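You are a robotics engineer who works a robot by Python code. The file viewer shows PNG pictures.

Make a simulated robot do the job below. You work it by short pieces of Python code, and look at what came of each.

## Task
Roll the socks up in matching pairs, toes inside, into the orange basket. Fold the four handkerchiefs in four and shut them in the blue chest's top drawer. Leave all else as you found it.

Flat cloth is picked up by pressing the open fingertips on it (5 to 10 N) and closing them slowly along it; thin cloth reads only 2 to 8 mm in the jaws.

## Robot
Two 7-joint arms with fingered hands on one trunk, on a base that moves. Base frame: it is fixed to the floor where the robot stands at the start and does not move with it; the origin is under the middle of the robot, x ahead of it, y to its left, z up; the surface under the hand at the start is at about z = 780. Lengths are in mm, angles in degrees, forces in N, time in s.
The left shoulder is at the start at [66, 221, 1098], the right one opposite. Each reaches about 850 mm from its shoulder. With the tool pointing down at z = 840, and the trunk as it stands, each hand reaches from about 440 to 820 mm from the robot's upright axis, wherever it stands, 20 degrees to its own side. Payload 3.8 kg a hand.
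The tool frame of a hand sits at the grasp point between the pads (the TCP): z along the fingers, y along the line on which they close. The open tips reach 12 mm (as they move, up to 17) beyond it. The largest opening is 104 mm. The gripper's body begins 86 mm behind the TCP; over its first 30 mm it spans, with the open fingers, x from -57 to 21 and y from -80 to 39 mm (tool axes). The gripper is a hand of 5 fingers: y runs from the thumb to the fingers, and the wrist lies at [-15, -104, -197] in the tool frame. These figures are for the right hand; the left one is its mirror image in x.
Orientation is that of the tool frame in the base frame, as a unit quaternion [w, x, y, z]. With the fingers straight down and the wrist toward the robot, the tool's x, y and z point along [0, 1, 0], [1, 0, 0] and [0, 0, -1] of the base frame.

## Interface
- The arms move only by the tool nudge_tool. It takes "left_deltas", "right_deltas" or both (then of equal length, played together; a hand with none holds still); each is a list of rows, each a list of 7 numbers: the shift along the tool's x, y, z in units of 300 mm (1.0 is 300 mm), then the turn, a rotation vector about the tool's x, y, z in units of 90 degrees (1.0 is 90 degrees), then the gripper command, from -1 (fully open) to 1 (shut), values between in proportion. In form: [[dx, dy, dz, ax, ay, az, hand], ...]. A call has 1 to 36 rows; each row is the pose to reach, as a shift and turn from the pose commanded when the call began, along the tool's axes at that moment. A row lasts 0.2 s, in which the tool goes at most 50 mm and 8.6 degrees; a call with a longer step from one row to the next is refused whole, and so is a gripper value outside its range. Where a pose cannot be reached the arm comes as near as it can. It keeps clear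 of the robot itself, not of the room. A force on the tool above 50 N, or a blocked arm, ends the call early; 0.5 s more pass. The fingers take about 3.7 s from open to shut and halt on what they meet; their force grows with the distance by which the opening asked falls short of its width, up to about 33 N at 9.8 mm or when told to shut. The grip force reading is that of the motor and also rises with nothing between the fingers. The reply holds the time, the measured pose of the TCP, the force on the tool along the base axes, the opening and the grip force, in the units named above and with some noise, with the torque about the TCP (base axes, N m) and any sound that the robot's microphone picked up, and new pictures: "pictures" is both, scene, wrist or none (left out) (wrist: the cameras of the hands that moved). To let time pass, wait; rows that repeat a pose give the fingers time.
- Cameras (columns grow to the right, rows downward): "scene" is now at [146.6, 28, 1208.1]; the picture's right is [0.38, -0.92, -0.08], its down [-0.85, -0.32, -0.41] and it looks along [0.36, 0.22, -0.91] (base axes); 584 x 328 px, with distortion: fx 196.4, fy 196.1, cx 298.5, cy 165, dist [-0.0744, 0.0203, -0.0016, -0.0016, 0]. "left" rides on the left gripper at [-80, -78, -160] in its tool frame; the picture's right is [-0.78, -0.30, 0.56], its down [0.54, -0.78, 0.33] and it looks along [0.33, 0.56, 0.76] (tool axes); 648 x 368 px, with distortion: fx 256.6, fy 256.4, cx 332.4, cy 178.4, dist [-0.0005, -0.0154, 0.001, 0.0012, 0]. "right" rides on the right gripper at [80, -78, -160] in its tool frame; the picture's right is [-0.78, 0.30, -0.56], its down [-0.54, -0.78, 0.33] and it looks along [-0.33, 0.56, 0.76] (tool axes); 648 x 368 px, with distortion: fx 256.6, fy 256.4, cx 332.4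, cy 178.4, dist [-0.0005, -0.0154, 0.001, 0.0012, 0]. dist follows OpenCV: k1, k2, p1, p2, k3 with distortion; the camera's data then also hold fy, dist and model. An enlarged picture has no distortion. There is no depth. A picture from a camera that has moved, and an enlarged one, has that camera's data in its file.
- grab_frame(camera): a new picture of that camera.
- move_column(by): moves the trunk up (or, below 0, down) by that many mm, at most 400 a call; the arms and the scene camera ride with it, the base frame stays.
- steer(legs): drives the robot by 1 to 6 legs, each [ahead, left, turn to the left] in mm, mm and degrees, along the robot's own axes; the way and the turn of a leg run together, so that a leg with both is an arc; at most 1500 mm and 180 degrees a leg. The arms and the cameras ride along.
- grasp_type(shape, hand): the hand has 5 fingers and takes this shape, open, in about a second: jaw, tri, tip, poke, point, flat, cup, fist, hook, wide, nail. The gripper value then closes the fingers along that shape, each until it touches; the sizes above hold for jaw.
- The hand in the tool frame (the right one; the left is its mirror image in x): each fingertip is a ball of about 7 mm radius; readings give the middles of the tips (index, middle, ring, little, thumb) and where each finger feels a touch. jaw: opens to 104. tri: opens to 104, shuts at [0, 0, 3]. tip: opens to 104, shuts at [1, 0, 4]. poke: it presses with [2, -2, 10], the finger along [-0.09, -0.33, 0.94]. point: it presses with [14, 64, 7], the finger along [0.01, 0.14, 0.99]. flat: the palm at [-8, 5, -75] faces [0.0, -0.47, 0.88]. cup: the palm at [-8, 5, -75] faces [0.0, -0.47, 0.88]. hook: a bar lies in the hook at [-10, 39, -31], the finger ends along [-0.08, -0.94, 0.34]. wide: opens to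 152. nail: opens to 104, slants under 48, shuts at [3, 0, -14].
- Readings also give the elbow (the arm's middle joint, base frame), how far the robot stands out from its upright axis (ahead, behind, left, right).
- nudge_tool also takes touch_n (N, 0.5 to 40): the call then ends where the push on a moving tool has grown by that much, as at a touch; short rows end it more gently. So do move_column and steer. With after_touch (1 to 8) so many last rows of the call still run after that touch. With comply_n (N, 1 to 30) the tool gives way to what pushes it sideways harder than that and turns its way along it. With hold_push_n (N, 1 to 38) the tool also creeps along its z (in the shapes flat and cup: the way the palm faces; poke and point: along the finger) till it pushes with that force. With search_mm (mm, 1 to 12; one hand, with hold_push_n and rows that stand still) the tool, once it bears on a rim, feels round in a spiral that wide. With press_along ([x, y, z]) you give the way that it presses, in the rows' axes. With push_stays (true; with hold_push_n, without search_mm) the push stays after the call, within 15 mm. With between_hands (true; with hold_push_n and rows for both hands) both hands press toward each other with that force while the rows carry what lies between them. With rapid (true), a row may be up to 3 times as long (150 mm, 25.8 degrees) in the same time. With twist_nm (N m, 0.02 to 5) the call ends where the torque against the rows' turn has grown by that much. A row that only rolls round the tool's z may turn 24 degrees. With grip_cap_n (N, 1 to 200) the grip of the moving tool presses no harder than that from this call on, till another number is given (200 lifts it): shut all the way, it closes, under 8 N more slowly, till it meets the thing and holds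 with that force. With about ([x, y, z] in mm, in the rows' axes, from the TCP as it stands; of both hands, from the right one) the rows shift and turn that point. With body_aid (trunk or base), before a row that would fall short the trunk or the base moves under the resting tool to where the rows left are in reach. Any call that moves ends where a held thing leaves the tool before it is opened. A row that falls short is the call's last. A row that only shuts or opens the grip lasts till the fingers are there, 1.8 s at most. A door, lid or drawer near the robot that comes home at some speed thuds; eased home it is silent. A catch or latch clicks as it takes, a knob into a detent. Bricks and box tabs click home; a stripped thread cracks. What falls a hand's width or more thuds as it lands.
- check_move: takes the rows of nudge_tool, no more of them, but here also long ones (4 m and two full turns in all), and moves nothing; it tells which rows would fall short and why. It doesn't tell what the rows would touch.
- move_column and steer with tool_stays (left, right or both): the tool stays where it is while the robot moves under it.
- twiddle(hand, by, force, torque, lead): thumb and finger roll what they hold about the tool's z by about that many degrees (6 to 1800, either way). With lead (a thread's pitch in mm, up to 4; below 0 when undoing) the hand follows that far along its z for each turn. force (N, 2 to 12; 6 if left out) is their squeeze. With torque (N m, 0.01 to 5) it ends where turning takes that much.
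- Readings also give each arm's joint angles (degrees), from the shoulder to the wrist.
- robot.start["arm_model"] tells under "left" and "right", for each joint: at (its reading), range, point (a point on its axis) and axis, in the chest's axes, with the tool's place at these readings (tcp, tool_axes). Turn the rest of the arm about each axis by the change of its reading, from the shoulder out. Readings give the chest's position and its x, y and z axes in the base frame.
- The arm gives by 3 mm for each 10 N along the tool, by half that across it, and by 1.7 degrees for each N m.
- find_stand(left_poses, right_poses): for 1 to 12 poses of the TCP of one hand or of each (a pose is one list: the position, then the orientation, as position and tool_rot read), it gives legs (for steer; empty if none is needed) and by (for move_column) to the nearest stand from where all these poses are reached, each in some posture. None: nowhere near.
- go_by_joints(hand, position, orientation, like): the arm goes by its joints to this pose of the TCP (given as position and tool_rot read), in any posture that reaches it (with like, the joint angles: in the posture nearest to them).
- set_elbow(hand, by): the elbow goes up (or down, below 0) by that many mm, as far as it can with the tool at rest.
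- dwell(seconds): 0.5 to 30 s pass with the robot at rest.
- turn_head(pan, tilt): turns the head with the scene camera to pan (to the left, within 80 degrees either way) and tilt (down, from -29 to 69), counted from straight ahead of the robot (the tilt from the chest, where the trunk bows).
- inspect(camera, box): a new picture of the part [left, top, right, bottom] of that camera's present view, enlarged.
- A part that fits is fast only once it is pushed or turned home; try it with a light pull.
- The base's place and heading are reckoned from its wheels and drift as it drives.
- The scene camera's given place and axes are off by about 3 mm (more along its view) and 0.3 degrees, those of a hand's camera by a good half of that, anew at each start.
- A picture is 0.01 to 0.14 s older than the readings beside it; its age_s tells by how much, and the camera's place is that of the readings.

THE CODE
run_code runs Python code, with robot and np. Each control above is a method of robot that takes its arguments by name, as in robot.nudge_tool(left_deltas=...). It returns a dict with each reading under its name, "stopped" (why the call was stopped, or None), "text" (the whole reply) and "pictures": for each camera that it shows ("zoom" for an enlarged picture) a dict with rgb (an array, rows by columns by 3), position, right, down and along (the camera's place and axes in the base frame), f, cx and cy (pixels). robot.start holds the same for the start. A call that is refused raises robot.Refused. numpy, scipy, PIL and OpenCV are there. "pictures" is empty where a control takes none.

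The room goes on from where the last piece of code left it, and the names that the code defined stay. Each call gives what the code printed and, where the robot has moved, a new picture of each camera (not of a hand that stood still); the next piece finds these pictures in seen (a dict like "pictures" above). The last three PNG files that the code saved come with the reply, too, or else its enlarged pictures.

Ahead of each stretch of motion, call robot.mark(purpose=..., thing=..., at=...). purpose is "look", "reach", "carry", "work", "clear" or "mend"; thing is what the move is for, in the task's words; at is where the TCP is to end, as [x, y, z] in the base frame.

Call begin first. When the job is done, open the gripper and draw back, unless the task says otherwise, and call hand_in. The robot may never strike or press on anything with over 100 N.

Request:
begin()

```text
The code runs in /workdir/runs/start0.
time_s: 0.0
left_position: [405.8, 425.8, 826.8]
left_tool_rot: [0.0, 0.706, 0.708, 0.005]
left_wrist_force: [0.0, 0.0, 0.0]
left_ft_torque: [0.0, 0.0, 0.0]
left_grip_width: 103.7
left_grip_force: 0.0
left_shape: jaw
left_fingertips: [[-6.1, 57.6, 3.5], [11.7, 58.9, 4.9], [28.2, 59.7, 0.2], [42.6, 56.9, -18.7], [0.0, -59.1, 2.2]]
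left_joint angles: [-25.0, 49.5, 40.9, 127.7, 57.1, -69.4, 7.9]
left_elbow: [-19.1, 455.9, 943.9]
right_position: [579.0, -45.5, 931.0]
right_tool_rot: [0.0, 0.707, 0.708, 0.003]
right_wrist_force: [0.0, 0.0, 0.0]
right_ft_torque: [0.0, 0.0, 0.0]
right_grip_width: 103.7
right_grip_force: 0.0
right_shape: jaw
right_fingertips: [[6.2, 58.8, 2.5], [-10.7, 58.0, 4.3], [-27.7, 59.0, -0.2], [-42.8, 57.4, -19.2], [-0.5, -59.0, 2.2]]
right_joint angles: [54.7, 1.2, -27.6, 101.8, 4.2, -106.4, 28.6]
right_elbow: [286.1, -213.8, 903.8]
trunk travel left (down, up): [-181.0, 275.0]
robot x, y, heading: [-0.4, -1.8, 0.0]
stands out: [660.0, 320.0, 520.0, 300.0]
chest position: [27.6, 0.3, 1105.9]
chest axes: [[0.9803, 0.0, -0.1974], [0.0, 1.0, -0.0001], [0.1974, 0.0001, 0.9803]]
head pan, tilt: [22.7, 54.9]
at 0 s; pictures: scene, right, left
```

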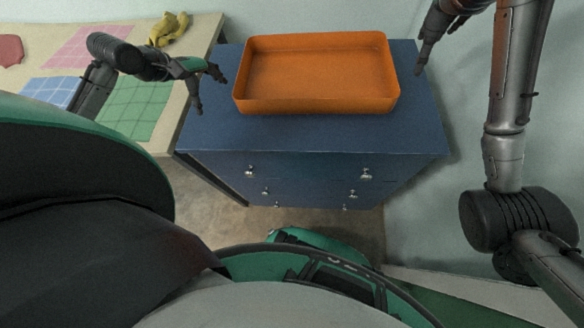

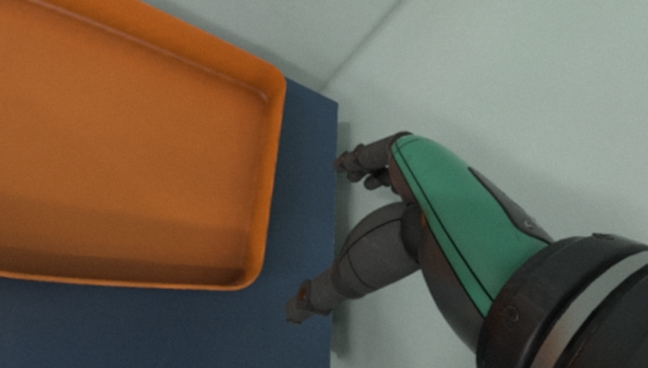

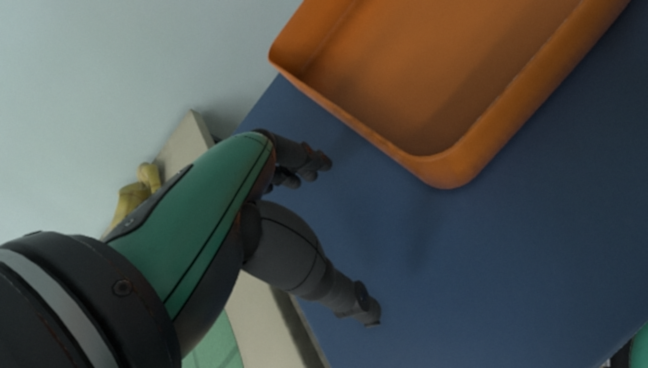

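```python
import numpy as np, cv2, os
from PIL import Image
print(robot.start.keys())
print(robot.start['arm_model'])
for k,v in robot.start['pictures'].items():
    print(k,{a:(b if a!='rgb' else b.shape) for a,b in v.items()})
r=robot.inspect(camera='scene',box=[0,0,292,164])
print(r['text'])
print({a:(b if a!='rgb' else b.shape) for a,b in r['pictures']['zoom'].items()})
```

```text
dict_keys(['stopped', 'text', 'time_s', 'left_position', 'left_tool_rot', 'left_wrist_force', 'left_ft_torque', 'left_grip_width', 'left_grip_force', 'left_shape', 'left_fingertips', 'left_joint angles', 'left_elbow', 'right_position', 'right_tool_rot', 'right_wrist_force', 'right_ft_torque', 'right_grip_width', 'right_grip_force', 'right_shape', 'right_fingertips', 'right_joint angles', 'right_elbow', 'trunk travel left (down, up)', 'robot x, y, heading', 'stands out', 'chest position', 'chest axes', 'head pan, tilt', 'pictures', 'arm_model'])
{'left': {'at': [-24.99, 49.48, 40.92, 127.7, 57.12, -69.38, 7.91], 'range': [[-66.0, 170.0], [-23.0, 147.0], [-147.0, 147.0], [2.0, 144.0], [-164.0, 164.0], [-115.0, 115.0], [-172.0, 172.0]], 'point': [[39.7, 152.0, 0.2], [39.7, 221.0, 0.2], [15.7, 287.6, -51.3], [-13.9, 455.6, -167.8], [87.8, 467.6, -130.4], [283.2, 439.0, -26.8], [324.6, 439.4, -63.0]], 'axis': [[0.0, -1.0, -0.0001], [0.9065, 0.0001, -0.4223], [0.2744, -0.7602, 0.5889], [0.3512, -0.4909, -0.7973], [-0.8761, 0.1281, -0.4648], [-0.0867, -0.9902, -0.1095], [-0.7524, -0.007, 0.6587]], 'slides': [False, False, False, False, False, False, False], 'tcp': [425.8, 425.6, -198.6], 'tool_axes': [[-0.004, 1.0, 0.0061], [0.9789, 0.0026, 0.2045], [0.2045, 0.0067, -0.9788]]}, 'right': {'at': [54.72, 1.22, -27.58, 101.75, 4.19, -106.39, 28.57], 'range': [[-66.0, 170.0], [-23.0, 147.0], [-147.0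, 147.0], [2.0, 144.0], [-164.0, 164.0], [-115.0, 115.0], [-172.0, 172.0]], 'point': [[39.7, -152.2, 0.2], [39.7, -221.2, 0.2], [111.2, -223.1, -50.4], [293.5, -213.8, -147.1], [356.2, -163.6, -73.4], [432.6, -61.5, 109.6], [473.9, -61.4, 73.3]], 'axis': [[0.0, -1.0, -0.0001], [-0.5774, 0.0001, -0.8165], [0.8163, -0.0213, -0.5772], [0.2519, -0.8862, 0.3889], [0.3426, 0.4575, 0.8206], [0.3174, -0.8784, 0.3572], [0.7516, 0.0033, -0.6596]], 'slides': [False, False, False, False, False, False, False], 'tcp': [574.9, -45.8, -62.2], 'tool_axes': [[-0.0022, 1.0, 0.0025], [0.9791, 0.0017, 0.2034], [0.2034, 0.0029, -0.9791]]}}
scene {'position': array([ 146.6,   28. , 1208.1]), 'right': array([ 0.3782, -0.9226, -0.0761]), 'down': array([-0.8536, -0.3157, -0.4144]), 'along': array([ 0.3583,  0.2216, -0.9069]), 'f': 196.4, 'cx': 298.5, 'cy': 165.0, 'fy': 196.1, 'dist': array([-0.0744,  0.0203, -0.0016, -0.0016,  0.    ]), 'model': 'radial', 'age_s': 0.042, 'rgb': (328, 584, 3)}
right {'position': array([ 500.7,   33.7, 1093. ]), 'right': array([ 0.2931, -0.7769,  0.5572]), 'down': array([-0.7735, -0.5353, -0.3394]), 'along': array([ 0.562 , -0.3315, -0.7578]), 'f': 256.6, 'cx': 332.4, 'cy': 178.4, 'fy': 256.4, 'dist': array([-0.0005, -0.0154,  0.001 ,  0.0012,  0.    ]), 'model': 'radial', 'age_s': 0.037, 'rgb': (368, 648, 3)}
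left {'position': array([328.7, 344.1, 985.6]), 'right': array([-0.2892, -0.7736, -0.564 ]), 'down': array([-0.7753,  0.5348, -0.336 ]), 'along': array([ 0.5615,  0.3401, -0.7544]), 'f': 256.6, 'cx': 332.4, 'cy': 178.4, 'fy': 256.4, 'dist': array([-0.0005, -0.0154,  0.001 ,  0.0012,  0.    ]), 'model': 'radial', 'age_s': 0.036, 'rgb': (368, 648, 3)}
1.87 times; it has an f, cx and cy of its own
{'position': array([ 146.6,   28. , 1208.1]), 'right': array([ 0.3782, -0.9226, -0.0761]), 'down': array([-0.8536, -0.3157, -0.4144]), 'along': array([ 0.3583,  0.2216, -0.9069]), 'f': 367.0, 'cx': 591.4, 'cy': 327.5, 'age_s': 0.042, 'rgb': (327, 584, 3)}
at 0 s; pictures: 002_zoom.png
```

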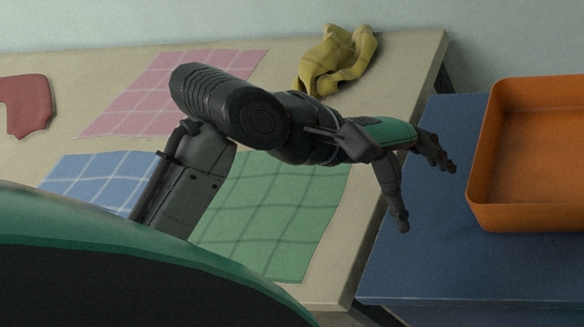

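```python
import pickle
def save(pic,name,scale=1):
    im=Image.fromarray(pic['rgb'])
    if scale!=1: im=im.resize((int(im.width*scale),int(im.height*scale)),Image.LANCZOS)
    im.save(name)
robot.mark(purpose='look',thing='socks and handkerchiefs',at=[405.8,425.8,826.8])
r=robot.turn_head(pan=70,tilt=30)
print(r['text'])
P1=r['pictures']['scene']
save(P1,'a.png',2)
```

```text
time_s: 1.6
left_position: [405.8, 425.8, 826.8]
left_tool_rot: [0.0, 0.706, 0.708, 0.005]
left_wrist_force: [0.0, 0.0, 0.1]
left_ft_torque: [0.0, 0.01, 0.0]
left_grip_width: 103.7
left_grip_force: 0.0
left_shape: jaw
left_fingertips: [[-6.1, 57.6, 3.5], [11.7, 58.9, 4.9], [28.2, 59.7, 0.2], [42.6, 56.9, -18.7], [0.0, -59.1, 2.2]]
left_joint angles: [-25.0, 49.5, 40.9, 127.7, 57.1, -69.4, 7.9]
left_elbow: [-19.1, 455.9, 943.9]
right_position: [579.0, -45.5, 931.1]
right_tool_rot: [0.0, 0.707, 0.708, 0.003]
right_wrist_force: [0.0, 0.1, 0.0]
right_ft_torque: [-0.01, -0.01, -0.01]
right_grip_width: 103.7
right_grip_force: 0.0
right_shape: jaw
right_fingertips: [[6.2, 58.8, 2.5], [-10.7, 58.0, 4.3], [-27.7, 59.0, -0.2], [-42.8, 57.4, -19.2], [-0.5, -59.0, 2.2]]
right_joint angles: [54.7, 1.2, -27.6, 101.8, 4.2, -106.4, 28.6]
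right_elbow: [286.1, -213.8, 903.8]
trunk travel left (down, up): [-181.0, 275.0]
robot x, y, heading: [-0.4, -1.8, 0.0]
stands out: [660.0, 320.0, 520.0, 300.0]
chest position: [27.5, 0.3, 1105.9]
chest axes: [[0.9803, 0.0, -0.1974], [0.0, 1.0, -0.0001], [0.1974, 0.0001, 0.9803]]
head pan, tilt: [70.0, 30.1]
at 2 s; pictures: scene, a.png
```

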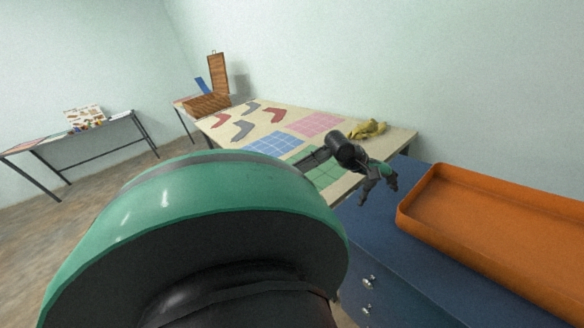

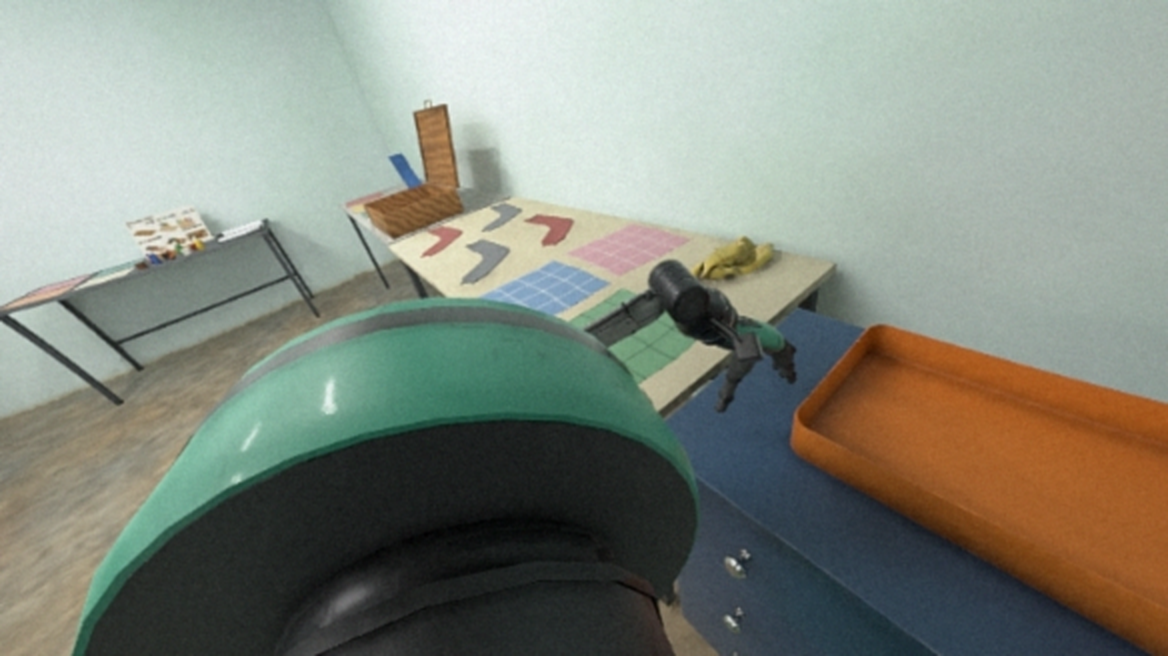

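```python
def ray(pic,u,v):
    fx=pic['f']; fy=pic.get('fy',fx)
    K=np.array([[fx,0,pic['cx']],[0,fy,pic['cy']],[0,0,1.]])
    if pic.get('dist') is not None:
        p=cv2.undistortPointsIter(np.array([[[u,v]]],float),K,np.array(pic['dist'],float),None,None,(cv2.TERM_CRITERIA_COUNT|cv2.TERM_CRITERIA_EPS,100,1e-9))[0,0]
    else: p=np.array([(u-pic['cx'])/fx,(v-pic['cy'])/fy])
    d=p[0]*np.array(pic['right'])+p[1]*np.array(pic['down'])+np.array(pic['along'])
    return np.array(pic['position'],float),d/np.linalg.norm(d)
def onz(pic,u,v,z):
    o,d=ray(pic,u,v); return o+d*(z-o[2])/d[2]
def proj(pic,P):
    P=np.atleast_2d(np.array(P,float))-np.array(pic['position'])
    c=np.stack([P@np.array(pic['right']),P@np.array(pic['down']),P@np.array(pic['along'])],1)
    x=c[:,0]/c[:,2]; y=c[:,1]/c[:,2]
    if pic.get('dist') is not None:
        k1,k2,p1,p2,k3=pic['dist']; r2=x*x+y*y; rad=1+k1*r2+k2*r2*r2+k3*r2**3
        x,y=x*rad+2*p1*x*y+p2*(r2+2*x*x), y*rad+p1*(r2+2*y*y)+2*p2*x*y
    fx=pic['f']; fy=pic.get('fy',fx)
    out=np.stack([fx*x+pic['cx'],fy*y+pic['cy']],1)
    out[c[:,2]<=0]=-1e4
    return out
def tri(obs):
    A=np.zeros((3,3));b=np.zeros(3);rs=[]
    for pic,u,v in obs:
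        o,d=ray(pic,u,v);M=np.eye(3)-np.outer(d,d);A+=M;b+=M@o;rs.append((o,M))
    p=np.linalg.solve(A,b)
    return p,[round(float(np.linalg.norm(M@(p-o))),1) for o,M in rs]
np.set_printoptions(precision=1,suppress=True,linewidth=150)
S0=robot.start['pictures']['scene'];L0=robot.start['pictures']['left'];R0=robot.start['pictures']['right']
for nm,uv in dict(FL=(175,150),FR=(450,154),BR=(415,39),BL=(215,43)).items():
    print(nm,onz(S0,*uv,780))
print(tri([(S0,415,39),(R0,338,103)]))
print('table corner',tri([(S0,224,13),(L0,191,109)]))
print('table corner',tri([(P1,418,132),(L0,191,109)]))
r=robot.inspect(camera='scene',box=[185,85,425,220]);Z1=r['pictures']['zoom'];save(Z1,'a.png',2)
r=robot.inspect(camera='scene',box=[195,90,305,152]);Z2=r['pictures']['zoom'];save(Z2,'b.png',2)
```

```text
FL [240.4 464.  780. ]
FR [ 469.5 -200.6  780. ]
BR [888. -62. 780.]
BL [669.4 613.3 780. ]
(array([890.1, -60.9, 778. ]), [1.5, 1.5])
table corner (array([850.4, 689.6, 786.8]), [4.0, 4.0])
table corner (array([843.1, 684.4, 791.2]), [3.1, 3.1])
at 2 s; pictures: a.png, b.png
```

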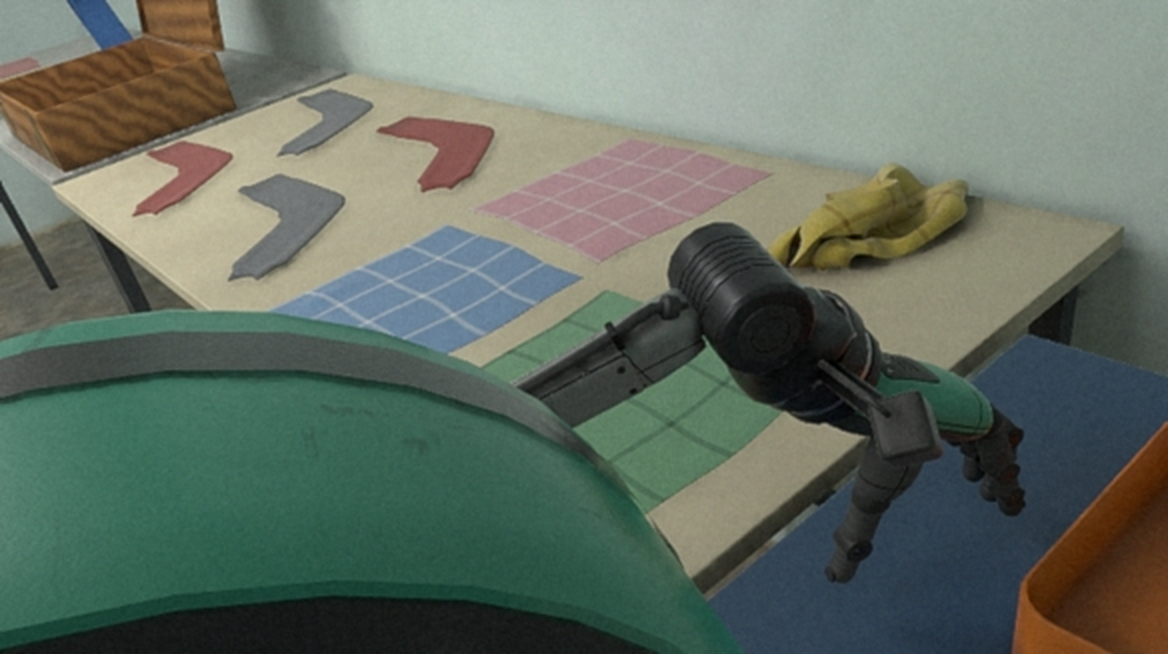

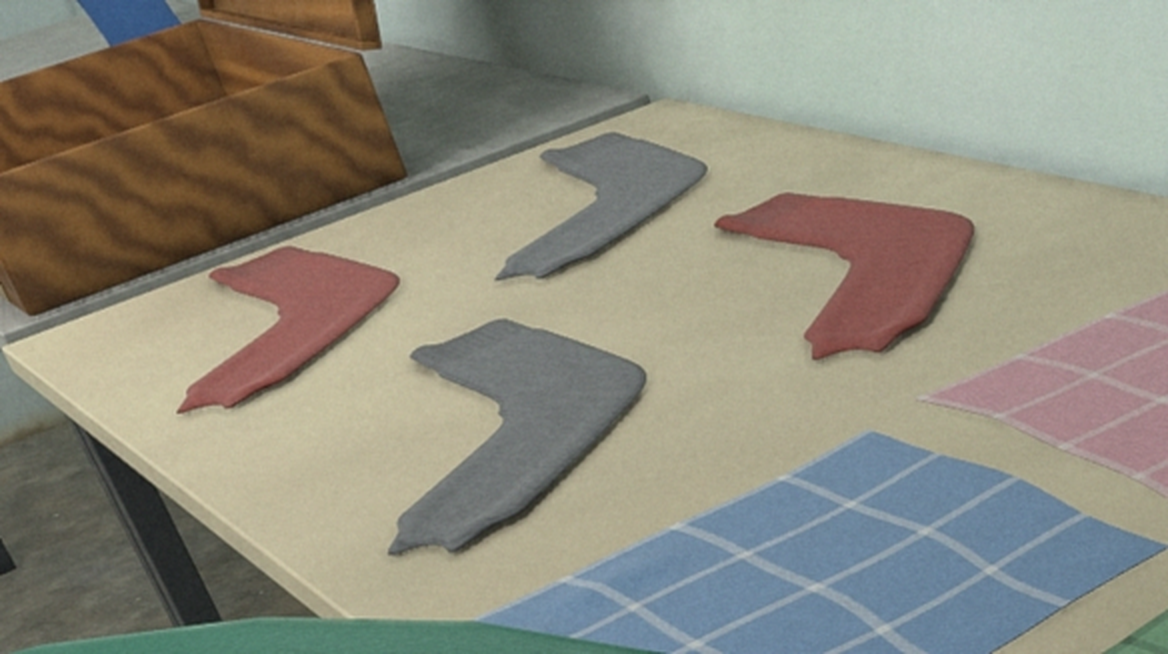

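```python
TH=np.radians(19.0)
EX=np.array([np.cos(TH),np.sin(TH),0]);EY=np.array([-np.sin(TH),np.cos(TH),0]);EZ=np.array([0,0,1.])
def B(p): p=np.array(p,float); return p[...,0:1]*EX+p[...,1:2]*EY+p[...,2:3]*EZ   # room->base
def Rm(p): p=np.array(p,float); return np.stack([p@EX,p@EY,p[...,2]],-1)          # base->room
def top(pic,z,xr,yr,s=1.0,name='top.png',grid=50,pts=None):
    # room frame: up = +X, left = +Y
    xs=np.arange(xr[1],xr[0],-1/s); ys=np.arange(yr[1],yr[0],-1/s)
    X,Y=np.meshgrid(xs,ys,indexing='ij')
    P=B(np.stack([X.ravel(),Y.ravel(),np.full(X.size,z)],1))
    uv=proj(pic,P).astype(np.float32).reshape(X.shape+(2,))
    im=cv2.remap(np.ascontiguousarray(pic['rgb']),uv[...,0],uv[...,1],cv2.INTER_CUBIC)
    if grid:
        ov=im.copy()
        for x in range(int(np.ceil(xr[0]/grid)*grid),int(xr[1]),grid):
            r_=int(round((xr[1]-x)*s)); cv2.line(ov,(0,r_),(im.shape[1],r_),(255,255,255),1)
        for y in range(int(np.ceil(yr[0]/grid)*grid),int(yr[1]),grid):
            c_=int(round((yr[1]-y)*s)); cv2.line(ov,(c_,0),(c_,im.shape[0]),(255,255,255),1)
        im=cv2.addWeighted(ov,0.25,im,0.75,0)
        for x in range(int(np.ceil(xr[0]/grid)*grid),int(xr[1]),grid):
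            cv2.putText(im,str(x),(2,int((xr[1]-x)*s)-2),cv2.FONT_HERSHEY_SIMPLEX,0.4,(0,0,255),1,cv2.LINE_AA)
        for y in range(int(np.ceil(yr[0]/grid)*grid),int(yr[1]),grid):
            cv2.putText(im,str(y),(int((yr[1]-y)*s)+2,12),cv2.FONT_HERSHEY_SIMPLEX,0.4,(0,0,255),1,cv2.LINE_AA)
    if pts is not None:
        for p in pts: cv2.circle(im,(int(round((yr[1]-p[1])*s)),int(round((xr[1]-p[0])*s))),3,(0,255,0),-1)
    if name: Image.fromarray(im).save(name)
    return im
top(Z1,790,(250,1150),(300,2100),0.75,'a.png',100)
top(S0,780,(100,1100),(-500,1000),0.8,'b.png',100)
r=robot.inspect(camera='scene',box=[340,250,440,328]);Z3=r['pictures']['zoom']
print(tri([(S0,249.5,173),(P1,367.5,283.5)]),Rm(tri([(S0,249.5,173),(P1,367.5,283.5)])[0]))
```

```text
(array([278.2, 283. , 682.6]), [1.2, 1.2]) [355.1 177.  682.6]
at 2 s; pictures: a.png, b.png
```

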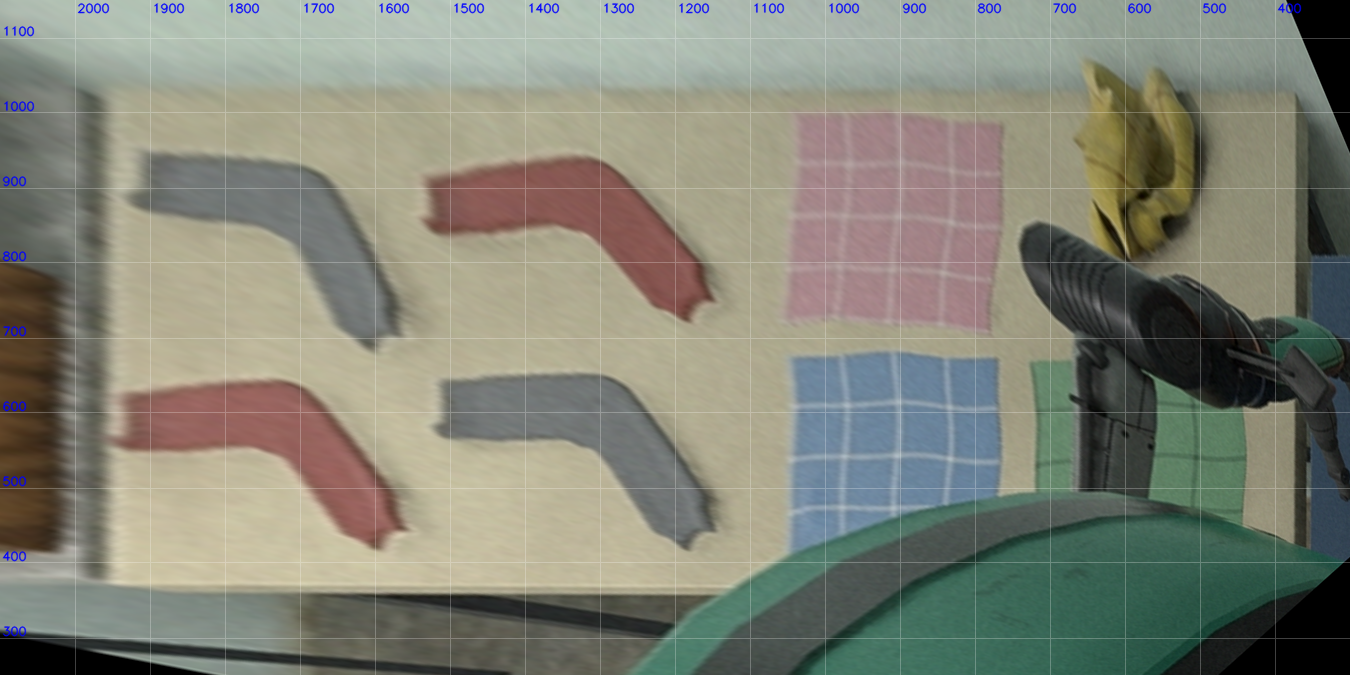

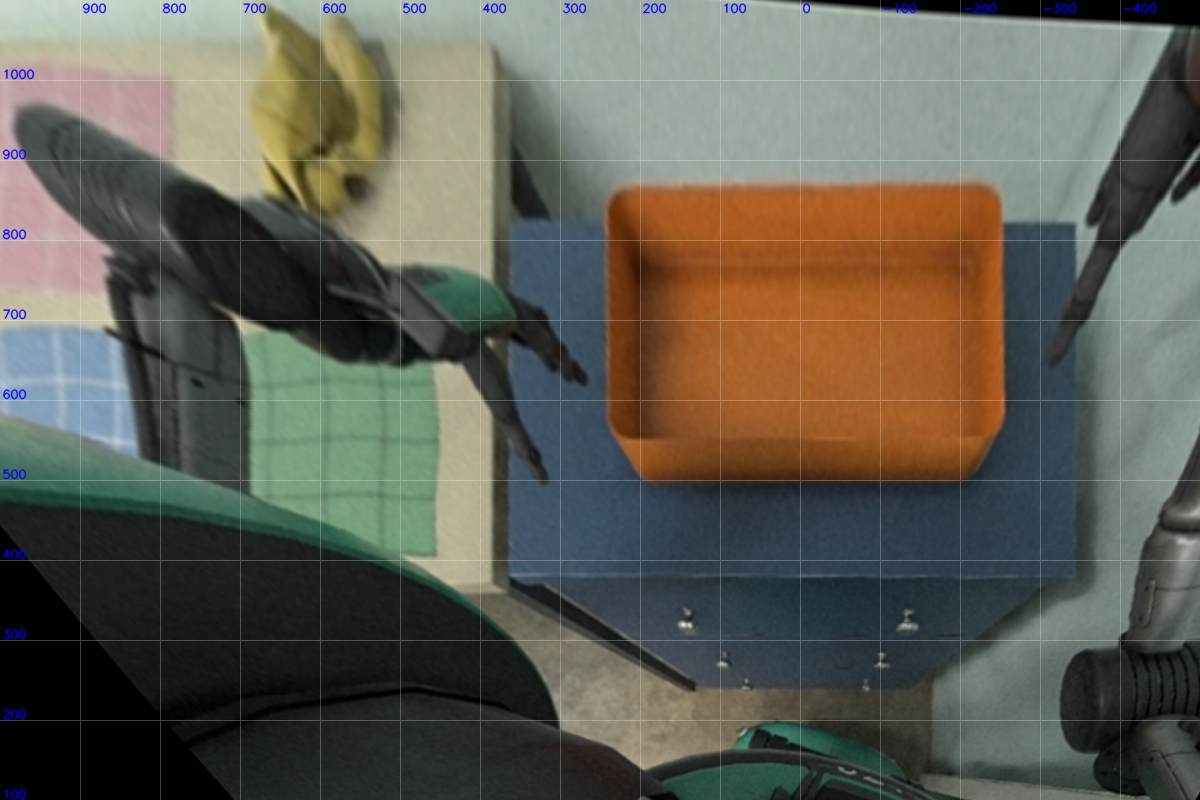

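```python
from scipy.spatial.transform import Rotation as Rot, Slerp
from scipy.optimize import least_squares
AM=robot.start['arm_model']
def q2R(q): return Rot.from_quat([q[1],q[2],q[3],q[0]]).as_matrix()
def R2q(R): x,y,z,w=Rot.from_matrix(R).as_quat(); return [float(w),float(x),float(y),float(z)]
def rv(v): return Rot.from_rotvec(v).as_matrix()
def rx(a): return rv([np.radians(a),0,0])
def ry(a): return rv([0,np.radians(a),0])
def rz(a): return rv([0,0,np.radians(a)])
RB=rz(19.0)  # room->base
def fk_chest(h,q,all_=False):
    m=AM[h];R=np.eye(3);t=np.zeros(3);pts=[];axs=[]
    for i in range(7):
        a=np.array(m['axis'][i]);a=a/np.linalg.norm(a);p=np.array(m['point'][i])
        pts.append(R@p+t);axs.append(R@a)
        Ri=rv(a*np.radians(q[i]-m['at'][i]))
        t=t+R@(p-Ri@p);R=R@Ri
    T=np.array(m['tool_axes']).T;u,_,vt=np.linalg.svd(T);T=u@vt
    out=(R@np.array(m['tcp'])+t,R@T)
    return out+(np.array(pts),np.array(axs)) if all_ else out
ST={}
def upd(r):
    for k,v in r.items():
        if k not in('pictures','text'): ST[k]=v
    return r
upd(robot.start)
def chest():
    return RB.T@np.array(ST['chest position']),RB.T@np.array(ST['chest axes']).T
def pose(h): return RB.T@np.array(ST[h+'_position']),RB.T@q2R(ST[h+'_tool_rot'])
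def fk(h,q,ch=None):
    c,C=ch or chest();p,R,pts,axs=fk_chest(h,q,True);return c+C@p,C@R,(c+pts@C.T),axs@C.T
for h in('left','right'):
    p,R,pts,axs=fk(h,ST[h+'_joint angles']);print(p,pose(h)[0]);print(pts)
    print('in tool',(pts[4:]-p)@R, np.round(axs[4:]@R,2).tolist())
    print(np.linalg.norm(pts[3]-pts[1]),np.linalg.norm(pts[5]-pts[3]))
    p,R,pts,axs=fk_chest(h,[0]*7,True);print(pts,p)
R0d=np.array([[0,1,0],[1,0,0],[0,0,-1.]]).T
print(robot.find_stand(left_poses=[list(B([880,1480,795]))+R2q(RB@R0d),list(B([590,1900,795]))+R2q(RB@R0d)],right_poses=[list(B([770,1200,795]))+R2q(RB@R0d),list(B([470,1600,795]))+R2q(RB@R0d)])['text'])
```

```text
[522.3 270.6 827. ] [522.3 270.5 826.8]
[[ 112.5  122.3 1098.2]
 [ 135.   187.6 1098.2]
 [ 124.8  261.5 1052.5]
 [ 130.4  437.3  944.2]
 [ 235.5  413.8  960.7]
 [ 426.6  317.6 1023.6]
 [ 458.4  307.1  979.9]]
in tool [[  43.7 -316.8 -135.5]
 [  15.  -104.4 -197.2]
 [  15.   -71.3 -153.3]] [[0.13, -0.95, 0.28], [-0.99, -0.11, 0.08], [-0.0, -0.6, -0.8]]
293.48264858181153 329.27174676005865
[[  39.7  152.     0.2]
 [  39.7  221.     0.2]
 [  39.7  221.1  -87.3]
 [  69.4  221.1 -291.8]
 [  39.8  221.1 -396.7]
 [  39.8  221.  -619.7]
 [  39.9  221.1 -674.7]] [   4.6  206.  -840.1]
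[ 532.4 -231.1  931.5] [ 532.6 -231.5  931. ]
[[  13.5 -165.3 1098.3]
 [  -9.  -230.5 1098.3]
 [  47.2 -251.9 1034.5]
 [ 201.1 -295.   903.7]
 [ 289.3 -272.2  963.6]
 [ 427.4 -211.7 1128. ]
 [ 459.  -222.4 1084.3]]
in tool [[-117.4 -216.5  -33.9]
 [ -15.  -104.4 -197.2]
 [ -15.   -71.4 -153.2]] [[0.46, 0.5, -0.73], [-0.88, 0.38, -0.29], [-0.0, 0.6, 0.8]]
293.53479000871965 329.2964198601747
[[  39.7 -152.2    0.2]
 [  39.7 -221.2    0.2]
 [  39.7 -221.2  -87.4]
 [  69.4 -221.3 -291.8]
 [  39.9 -221.3 -396.8]
 [  39.9 -221.2 -619.8]
 [  39.9 -221.2 -674.8]] [   4.7 -206.2 -840.2]
legs: None
by: None
at 2 s; pictures: scene
```

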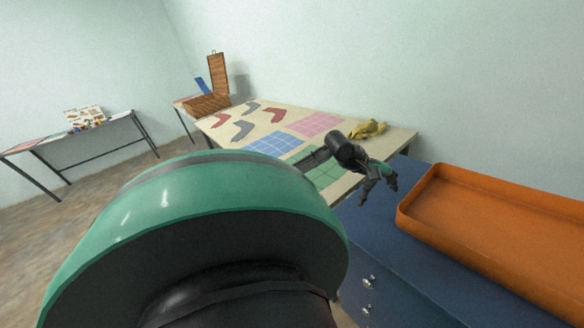

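```python
def show(keys=('position','wrist_force','grip_width','grip_force','joint angles'),hands=('left','right')):
    print('t',ST['time_s'],'stopped',ST.get('stopped'),'base',base(), 'chest',chest()[0], 'tilt',round(np.degrees(np.arcsin(-chest()[1][2,0])),1),'travel',ST.get('trunk travel left (down, up)'))
    for h in hands:
        p,R=pose(h)
        print(h,p,'z',np.round(R[:,2],2).tolist(),'y',np.round(R[:,1],2).tolist(),'F',RB.T@np.array(ST[h+'_wrist_force']),'w',ST[h+'_grip_width'],'gf',ST[h+'_grip_force'],'q',ST[h+'_joint angles'])
def base():
    x,y,a=ST['robot x, y, heading'];p=RB.T@np.array([x,y,0]);return np.array([p[0],p[1],a-19])
robot.mark(purpose='reach',thing='socks',at=list(B([420,1950,930])))
r=upd(robot.move_column(by=110));show()
r=upd(robot.turn_head(pan=0,tilt=45))
# arc: turn 19 deg while moving left, then straight left
r=upd(robot.steer(legs=[[-67,394,19],[0,1130,0]]));show();print(r['text'])
```

```text
t 3.4 stopped None base [ -1.   -1.6 -19. ] chest [  -7.6    2.9 1220.4] tilt 4.2 travel [-291.0, 165.0]
left [522.7 270.6 935.7] z [0.0, 0.0, -1.0] y [0.95, -0.32, 0.0] F [-0.1  0.   0.2] w 103.7 gf 0.0 q [-15.7, 45.6, 29.8, 121.2, 51.1, -75.0, 4.4]
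right [ 532.7 -231.7 1039. ] z [0.0, 0.0, -1.0] y [0.95, -0.32, 0.0] F [ 0.3 -0.   0.3] w 103.7 gf 0.0 q [48.4, -4.0, -22.8, 92.7, -0.7, -100.8, 23.0]
t 15.2 stopped None base [   3.  1495.6    0.6] chest [  -5.4 1495.2 1220.2] tilt 4.2 travel [-292.0, 165.0]
left [ 404.1 1926.3  937.2] z [0.0, 0.01, -1.0] y [1.0, 0.02, 0.0] F [ 0.1 -0.   0.3] w 103.7 gf 0.1 q [-15.8, 45.6, 30.0, 121.3, 51.1, -75.0, 4.4]
right [ 582.9 1456.7 1041. ] z [0.0, 0.0, -1.0] y [1.0, 0.01, 0.0] F [-0.1 -0.1  0. ] w 103.7 gf 0.0 q [48.6, -4.0, -22.8, 92.8, -0.7, -101.0, 23.0]
time_s: 15.2
left_position: [-245.0, 1952.9, 937.2]
left_tool_rot: [-0.001, 0.574, 0.819, 0.003]
left_wrist_force: [0.1, 0.0, 0.3]
left_ft_torque: [-0.01, 0.04, 0.0]
left_grip_width: 103.7
left_grip_force: 0.1
left_shape: jaw
left_fingertips: [[-6.1, 57.6, 3.5], [11.7, 58.9, 4.9], [28.2, 59.7, 0.2], [42.6, 56.9, -18.7], [0.0, -59.1, 2.2]]
left_joint angles: [-15.8, 45.6, 30.0, 121.3, 51.1, -75.0, 4.4]
left_elbow: [-641.9, 1826.2, 1026.8]
right_position: [76.9, 1567.1, 1041.0]
right_tool_rot: [0.0, 0.576, 0.818, 0.002]
right_wrist_force: [-0.1, -0.1, 0.0]
right_ft_torque: [0.02, -0.02, 0.0]
right_grip_width: 103.7
right_grip_force: 0.0
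right_shape: jaw
right_fingertips: [[6.2, 58.8, 2.5], [-10.7, 58.0, 4.3], [-27.7, 59.0, -0.2], [-42.8, 57.4, -19.2], [-0.5, -59.0, 2.2]]
right_joint angles: [48.6, -4.0, -22.8, 92.8, -0.7, -101.0, 23.0]
right_elbow: [-181.0, 1322.9, 1029.1]
trunk travel left (down, up): [-292.0, 165.0]
robot x, y, heading: [-484.1, 1415.1, 19.6]
stands out: [660.0, 360.0, 510.0, 340.0]
chest position: [-491.9, 1412.0, 1220.2]
chest axes: [[0.9391, 0.3359, -0.073], [-0.3367, 0.9416, 0.0006], [0.0689, 0.024, 0.9973]]
head pan, tilt: [0.1, 45.0]
at 15 s; pictures: scene, right, left
```

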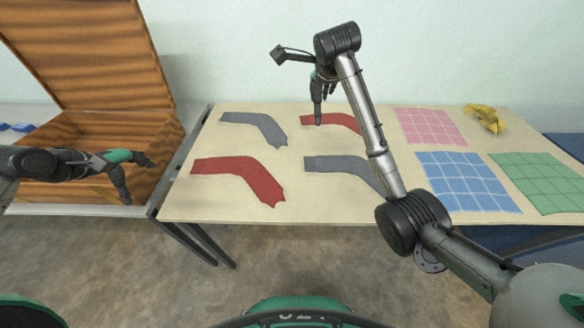

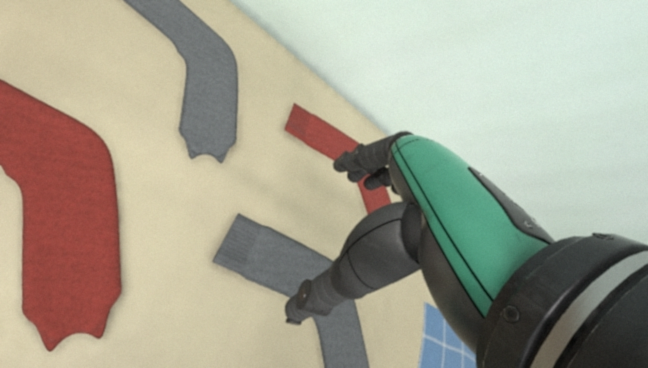

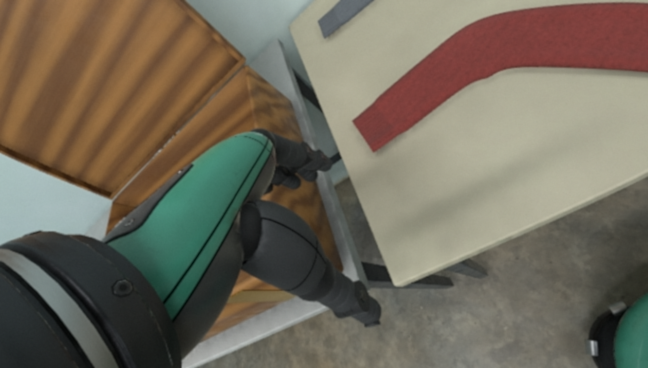

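```python
S2=seen['scene'];L2=seen['left'];R2=seen['right']
def T(obs):
    p,e=tri(obs);return Rm(p),e
print('table FL corner',T([(S2,159,219),(L2,395,286)]))
print('red cuff near',T([(S2,190.5,173),(L2,374,151)]),T([(S2,195,158.5),(L2,353,121)]))
print('grey cuff',T([(S2,305,169.5),(R2,214,262)]),T([(S2,303.5,156.5),(R2,239,214)]))
print('red toe',T([(S2,273,207.5),(R2,51,350)]),T([(S2,285,200.5),(R2,101,338)]))
r=robot.inspect(camera='scene',box=[150,90,420,240]);Z4=r['pictures']['zoom']
r=robot.inspect(camera='right',box=[0,220,200,368]);Z5=r['pictures']['zoom'];save(Z5,'c.png',1.5)
save(Z4,'b.png',2)
top(Z4,800,(300,1100),(1000,2000),1.2,'a.png',50)
```

```text
table FL corner (array([ 382.4, 1966.5,  753.3]), [2.4, 2.4])
red cuff near (array([ 556.9, 1906.2,  783.7]), [0.6, 0.6]) (array([ 629.2, 1913.9,  786.4]), [0.2, 0.2])
grey cuff (array([ 565.5, 1481.4,  801.8]), [1.9, 1.9]) (array([ 648.2, 1484.8,  782.6]), [0.5, 0.5])
red toe (array([ 419.7, 1582.8,  786.2]), [0.2, 0.2]) (array([ 445.8, 1546.5,  786.6]), [1.0, 1.0])
at 15 s; pictures: c.png, b.png, a.png
```

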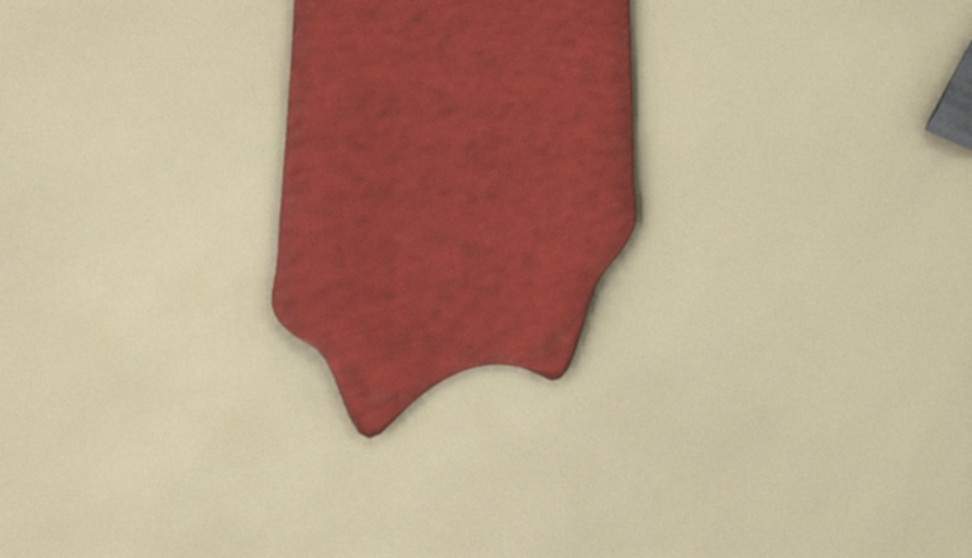

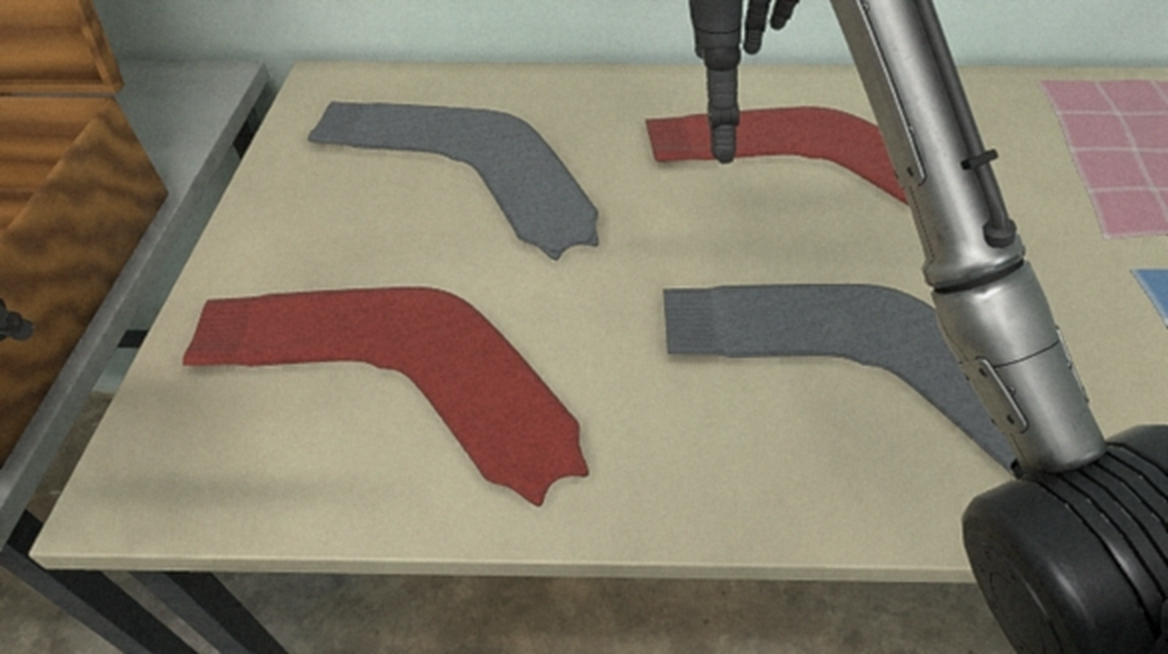

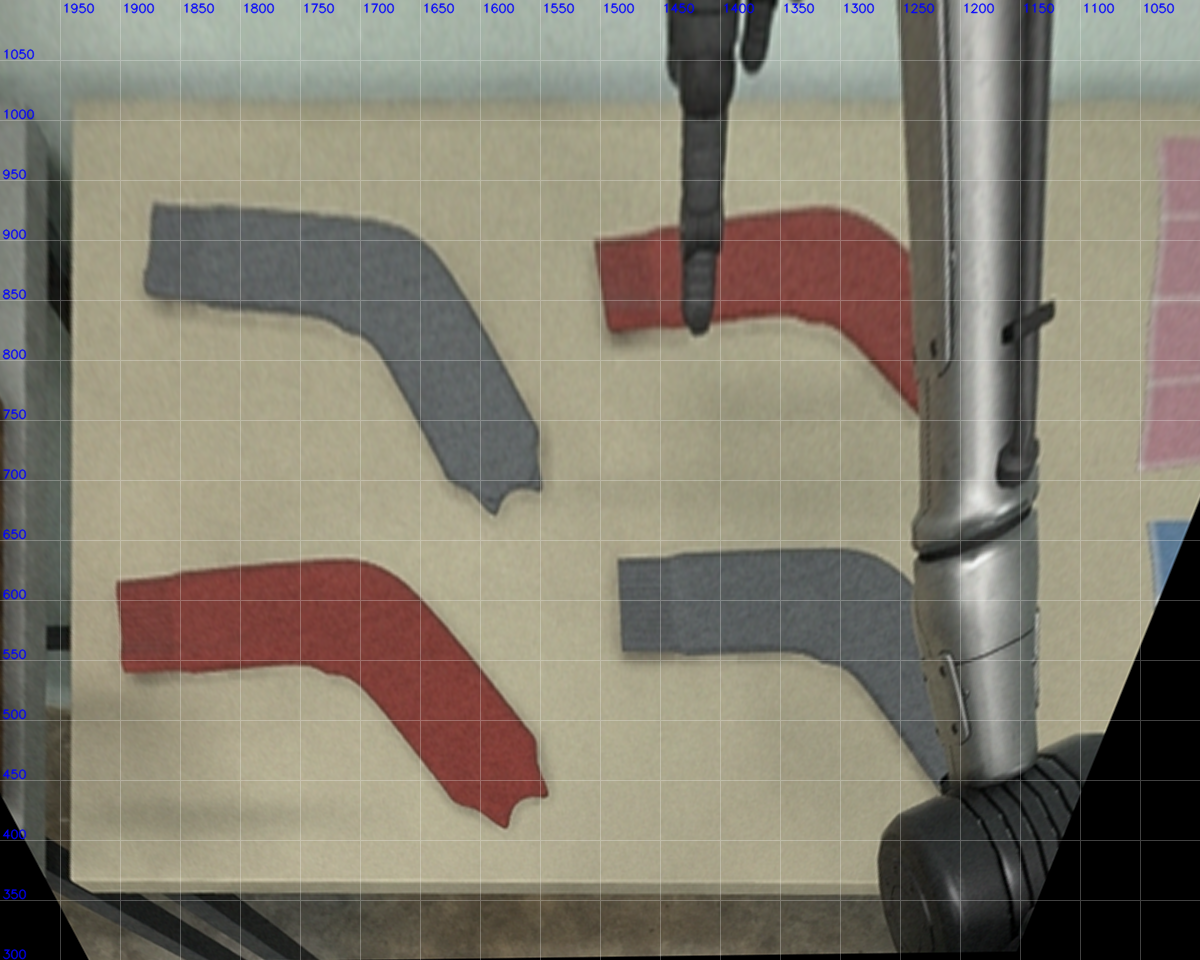

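```python
ZT=780.
def Rt(yaw,pitch=0,roll=0):
    # fingers down, tool y at yaw (room); pitch>0: wrist goes toward +tool y side ; roll about tool y
    return rz(yaw)@R0d@rx(pitch)@ry(roll)
print(Rt(0,30)[:,2].round(2).tolist(),Rt(0,0,30)[:,2].round(2).tolist())
def chest_at(dz,bx,by,hd=0):
    # approximate chest pose for trunk offset dz from start
    x=np.polyval(np.polyfit([0,110],[27.6,-7.6],1),dz);z=1105.9+dz*1.04;t=11.4-dz*7.2/110
    return np.array([bx,by,0])+rz(hd)@np.array([x,0,z]),rz(hd)@ry(t)
def ik(h,p,R,q0,ch=None,w=0.02):
    rg=np.array(AM[h]['range']);q0=np.clip(np.array(q0,float),rg[:,0]+1.1,rg[:,1]-1.1)
    ch=ch or chest()
    def f(q):
        pp,RR,_,_=fk(h,q,ch)
        return np.r_[pp-p,np.degrees(Rot.from_matrix(RR@R.T).as_rotvec())*3,w*(q-q0)]
    s=least_squares(f,q0,bounds=(rg[:,0]+1,rg[:,1]-1),max_nfev=60)
    e=f(s.x);return s.x,np.linalg.norm(e[:3]),np.linalg.norm(e[3:6])/3,fk(h,s.x,ch)[2][3]
def wrist(h,p,R): return np.array(p)+R@np.array([-15 if h=='right' else 15,-104.4,-197.2])
def reach(h,p,R,ch=None):
    c,C=ch or chest();s=c+C@np.array([39.7,221 if h=='left' else -221,0]);return np.linalg.norm(wrist(h,p,R)-s)
def g_of(w): return float(np.clip(1-2*w/104.,-1,1))
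GR={'left':-1.,'right':-1.}
def plan(h,wps,n_list,start=None):
    p0,R0=start or pose(h);g0=GR[h];out=[]
    for (p,R,w),n in zip(wps,n_list):
        p=p0 if p is None else np.array(p,float);R=R0 if R is None else R;g=g0 if w is None else g_of(w)
        dv=Rot.from_matrix(R0.T@R).as_rotvec()
        for i in range(1,n+1):
            s=i/n;out.append((p0+(p-p0)*s,R0@rv(dv*s),g))
        p0,R0,g0=p,R,g
    return out
def counts(h,wps,v,a):
    p0,R0=pose(h);ns=[]
    for p,R,w in wps:
        p=p0 if p is None else np.array(p,float);R=R0 if R is None else R
        ns.append(max(1,int(np.ceil(max(np.linalg.norm(p-p0)/v,np.degrees(Rot.from_matrix(R0.T@R).magnitude())/a)))));p0,R0=p,R
    return ns
def rows(h,traj,ref=None):
    p0,R0=ref or pose(h)
    return [[float(x) for x in np.r_[R0.T@(p-p0)/300,np.degrees(Rot.from_matrix(R0.T@R).as_rotvec())/90,g]] for p,R,g in traj]
def build(left=None,right=None,v=40,a=7.5,n=None):
    W={h:w for h,w in(('left',left),('right',right)) if w}
    ns=n or list(np.max([counts(h,w,v,a) for h,w in W.items()],0))
    return {h:plan(h,w,ns) for h,w in W.items()}
def play(TR,check=False,**kw):
    N=len(next(iter(TR.values())));r=None
    if check:
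        idx=np.unique(np.linspace(0,N-1,min(N,36)).round().astype(int))
        r=robot.check_move(**{h+'_deltas':rows(h,[t[i] for i in idx]) for h,t in TR.items()});print(N,'rows:',r['text']);return r
    k=int(np.ceil(N/36));sz=int(np.ceil(N/k))
    for i in range(0,N,sz):
        r=upd(robot.nudge_tool(**{h+'_deltas':rows(h,t[i:i+sz]) for h,t in TR.items()},**kw))
        for h,t in TR.items(): GR[h]=t[min(i+sz,N)-1][2]
        known=('time_s','left_','right_','trunk travel','robot x','stands out','chest ','head pan')
        ex=[l for l in r['text'].split('\n') if not l.startswith(known)]
        if ex: print('  >>',ex)
        if r['stopped']: break
    return r
def go(left=None,right=None,v=40,a=7.5,n=None,check=False,**kw):
    return play(build(left,right,v,a,n),check,**kw)
top(Z4,785,(350,1050),(1100,2000),1.4,'a.png',50)
```

```text
[-0.5, 0.0, -0.87] [0.0, 0.5, -0.87]
at 15 s; pictures: a.png
```

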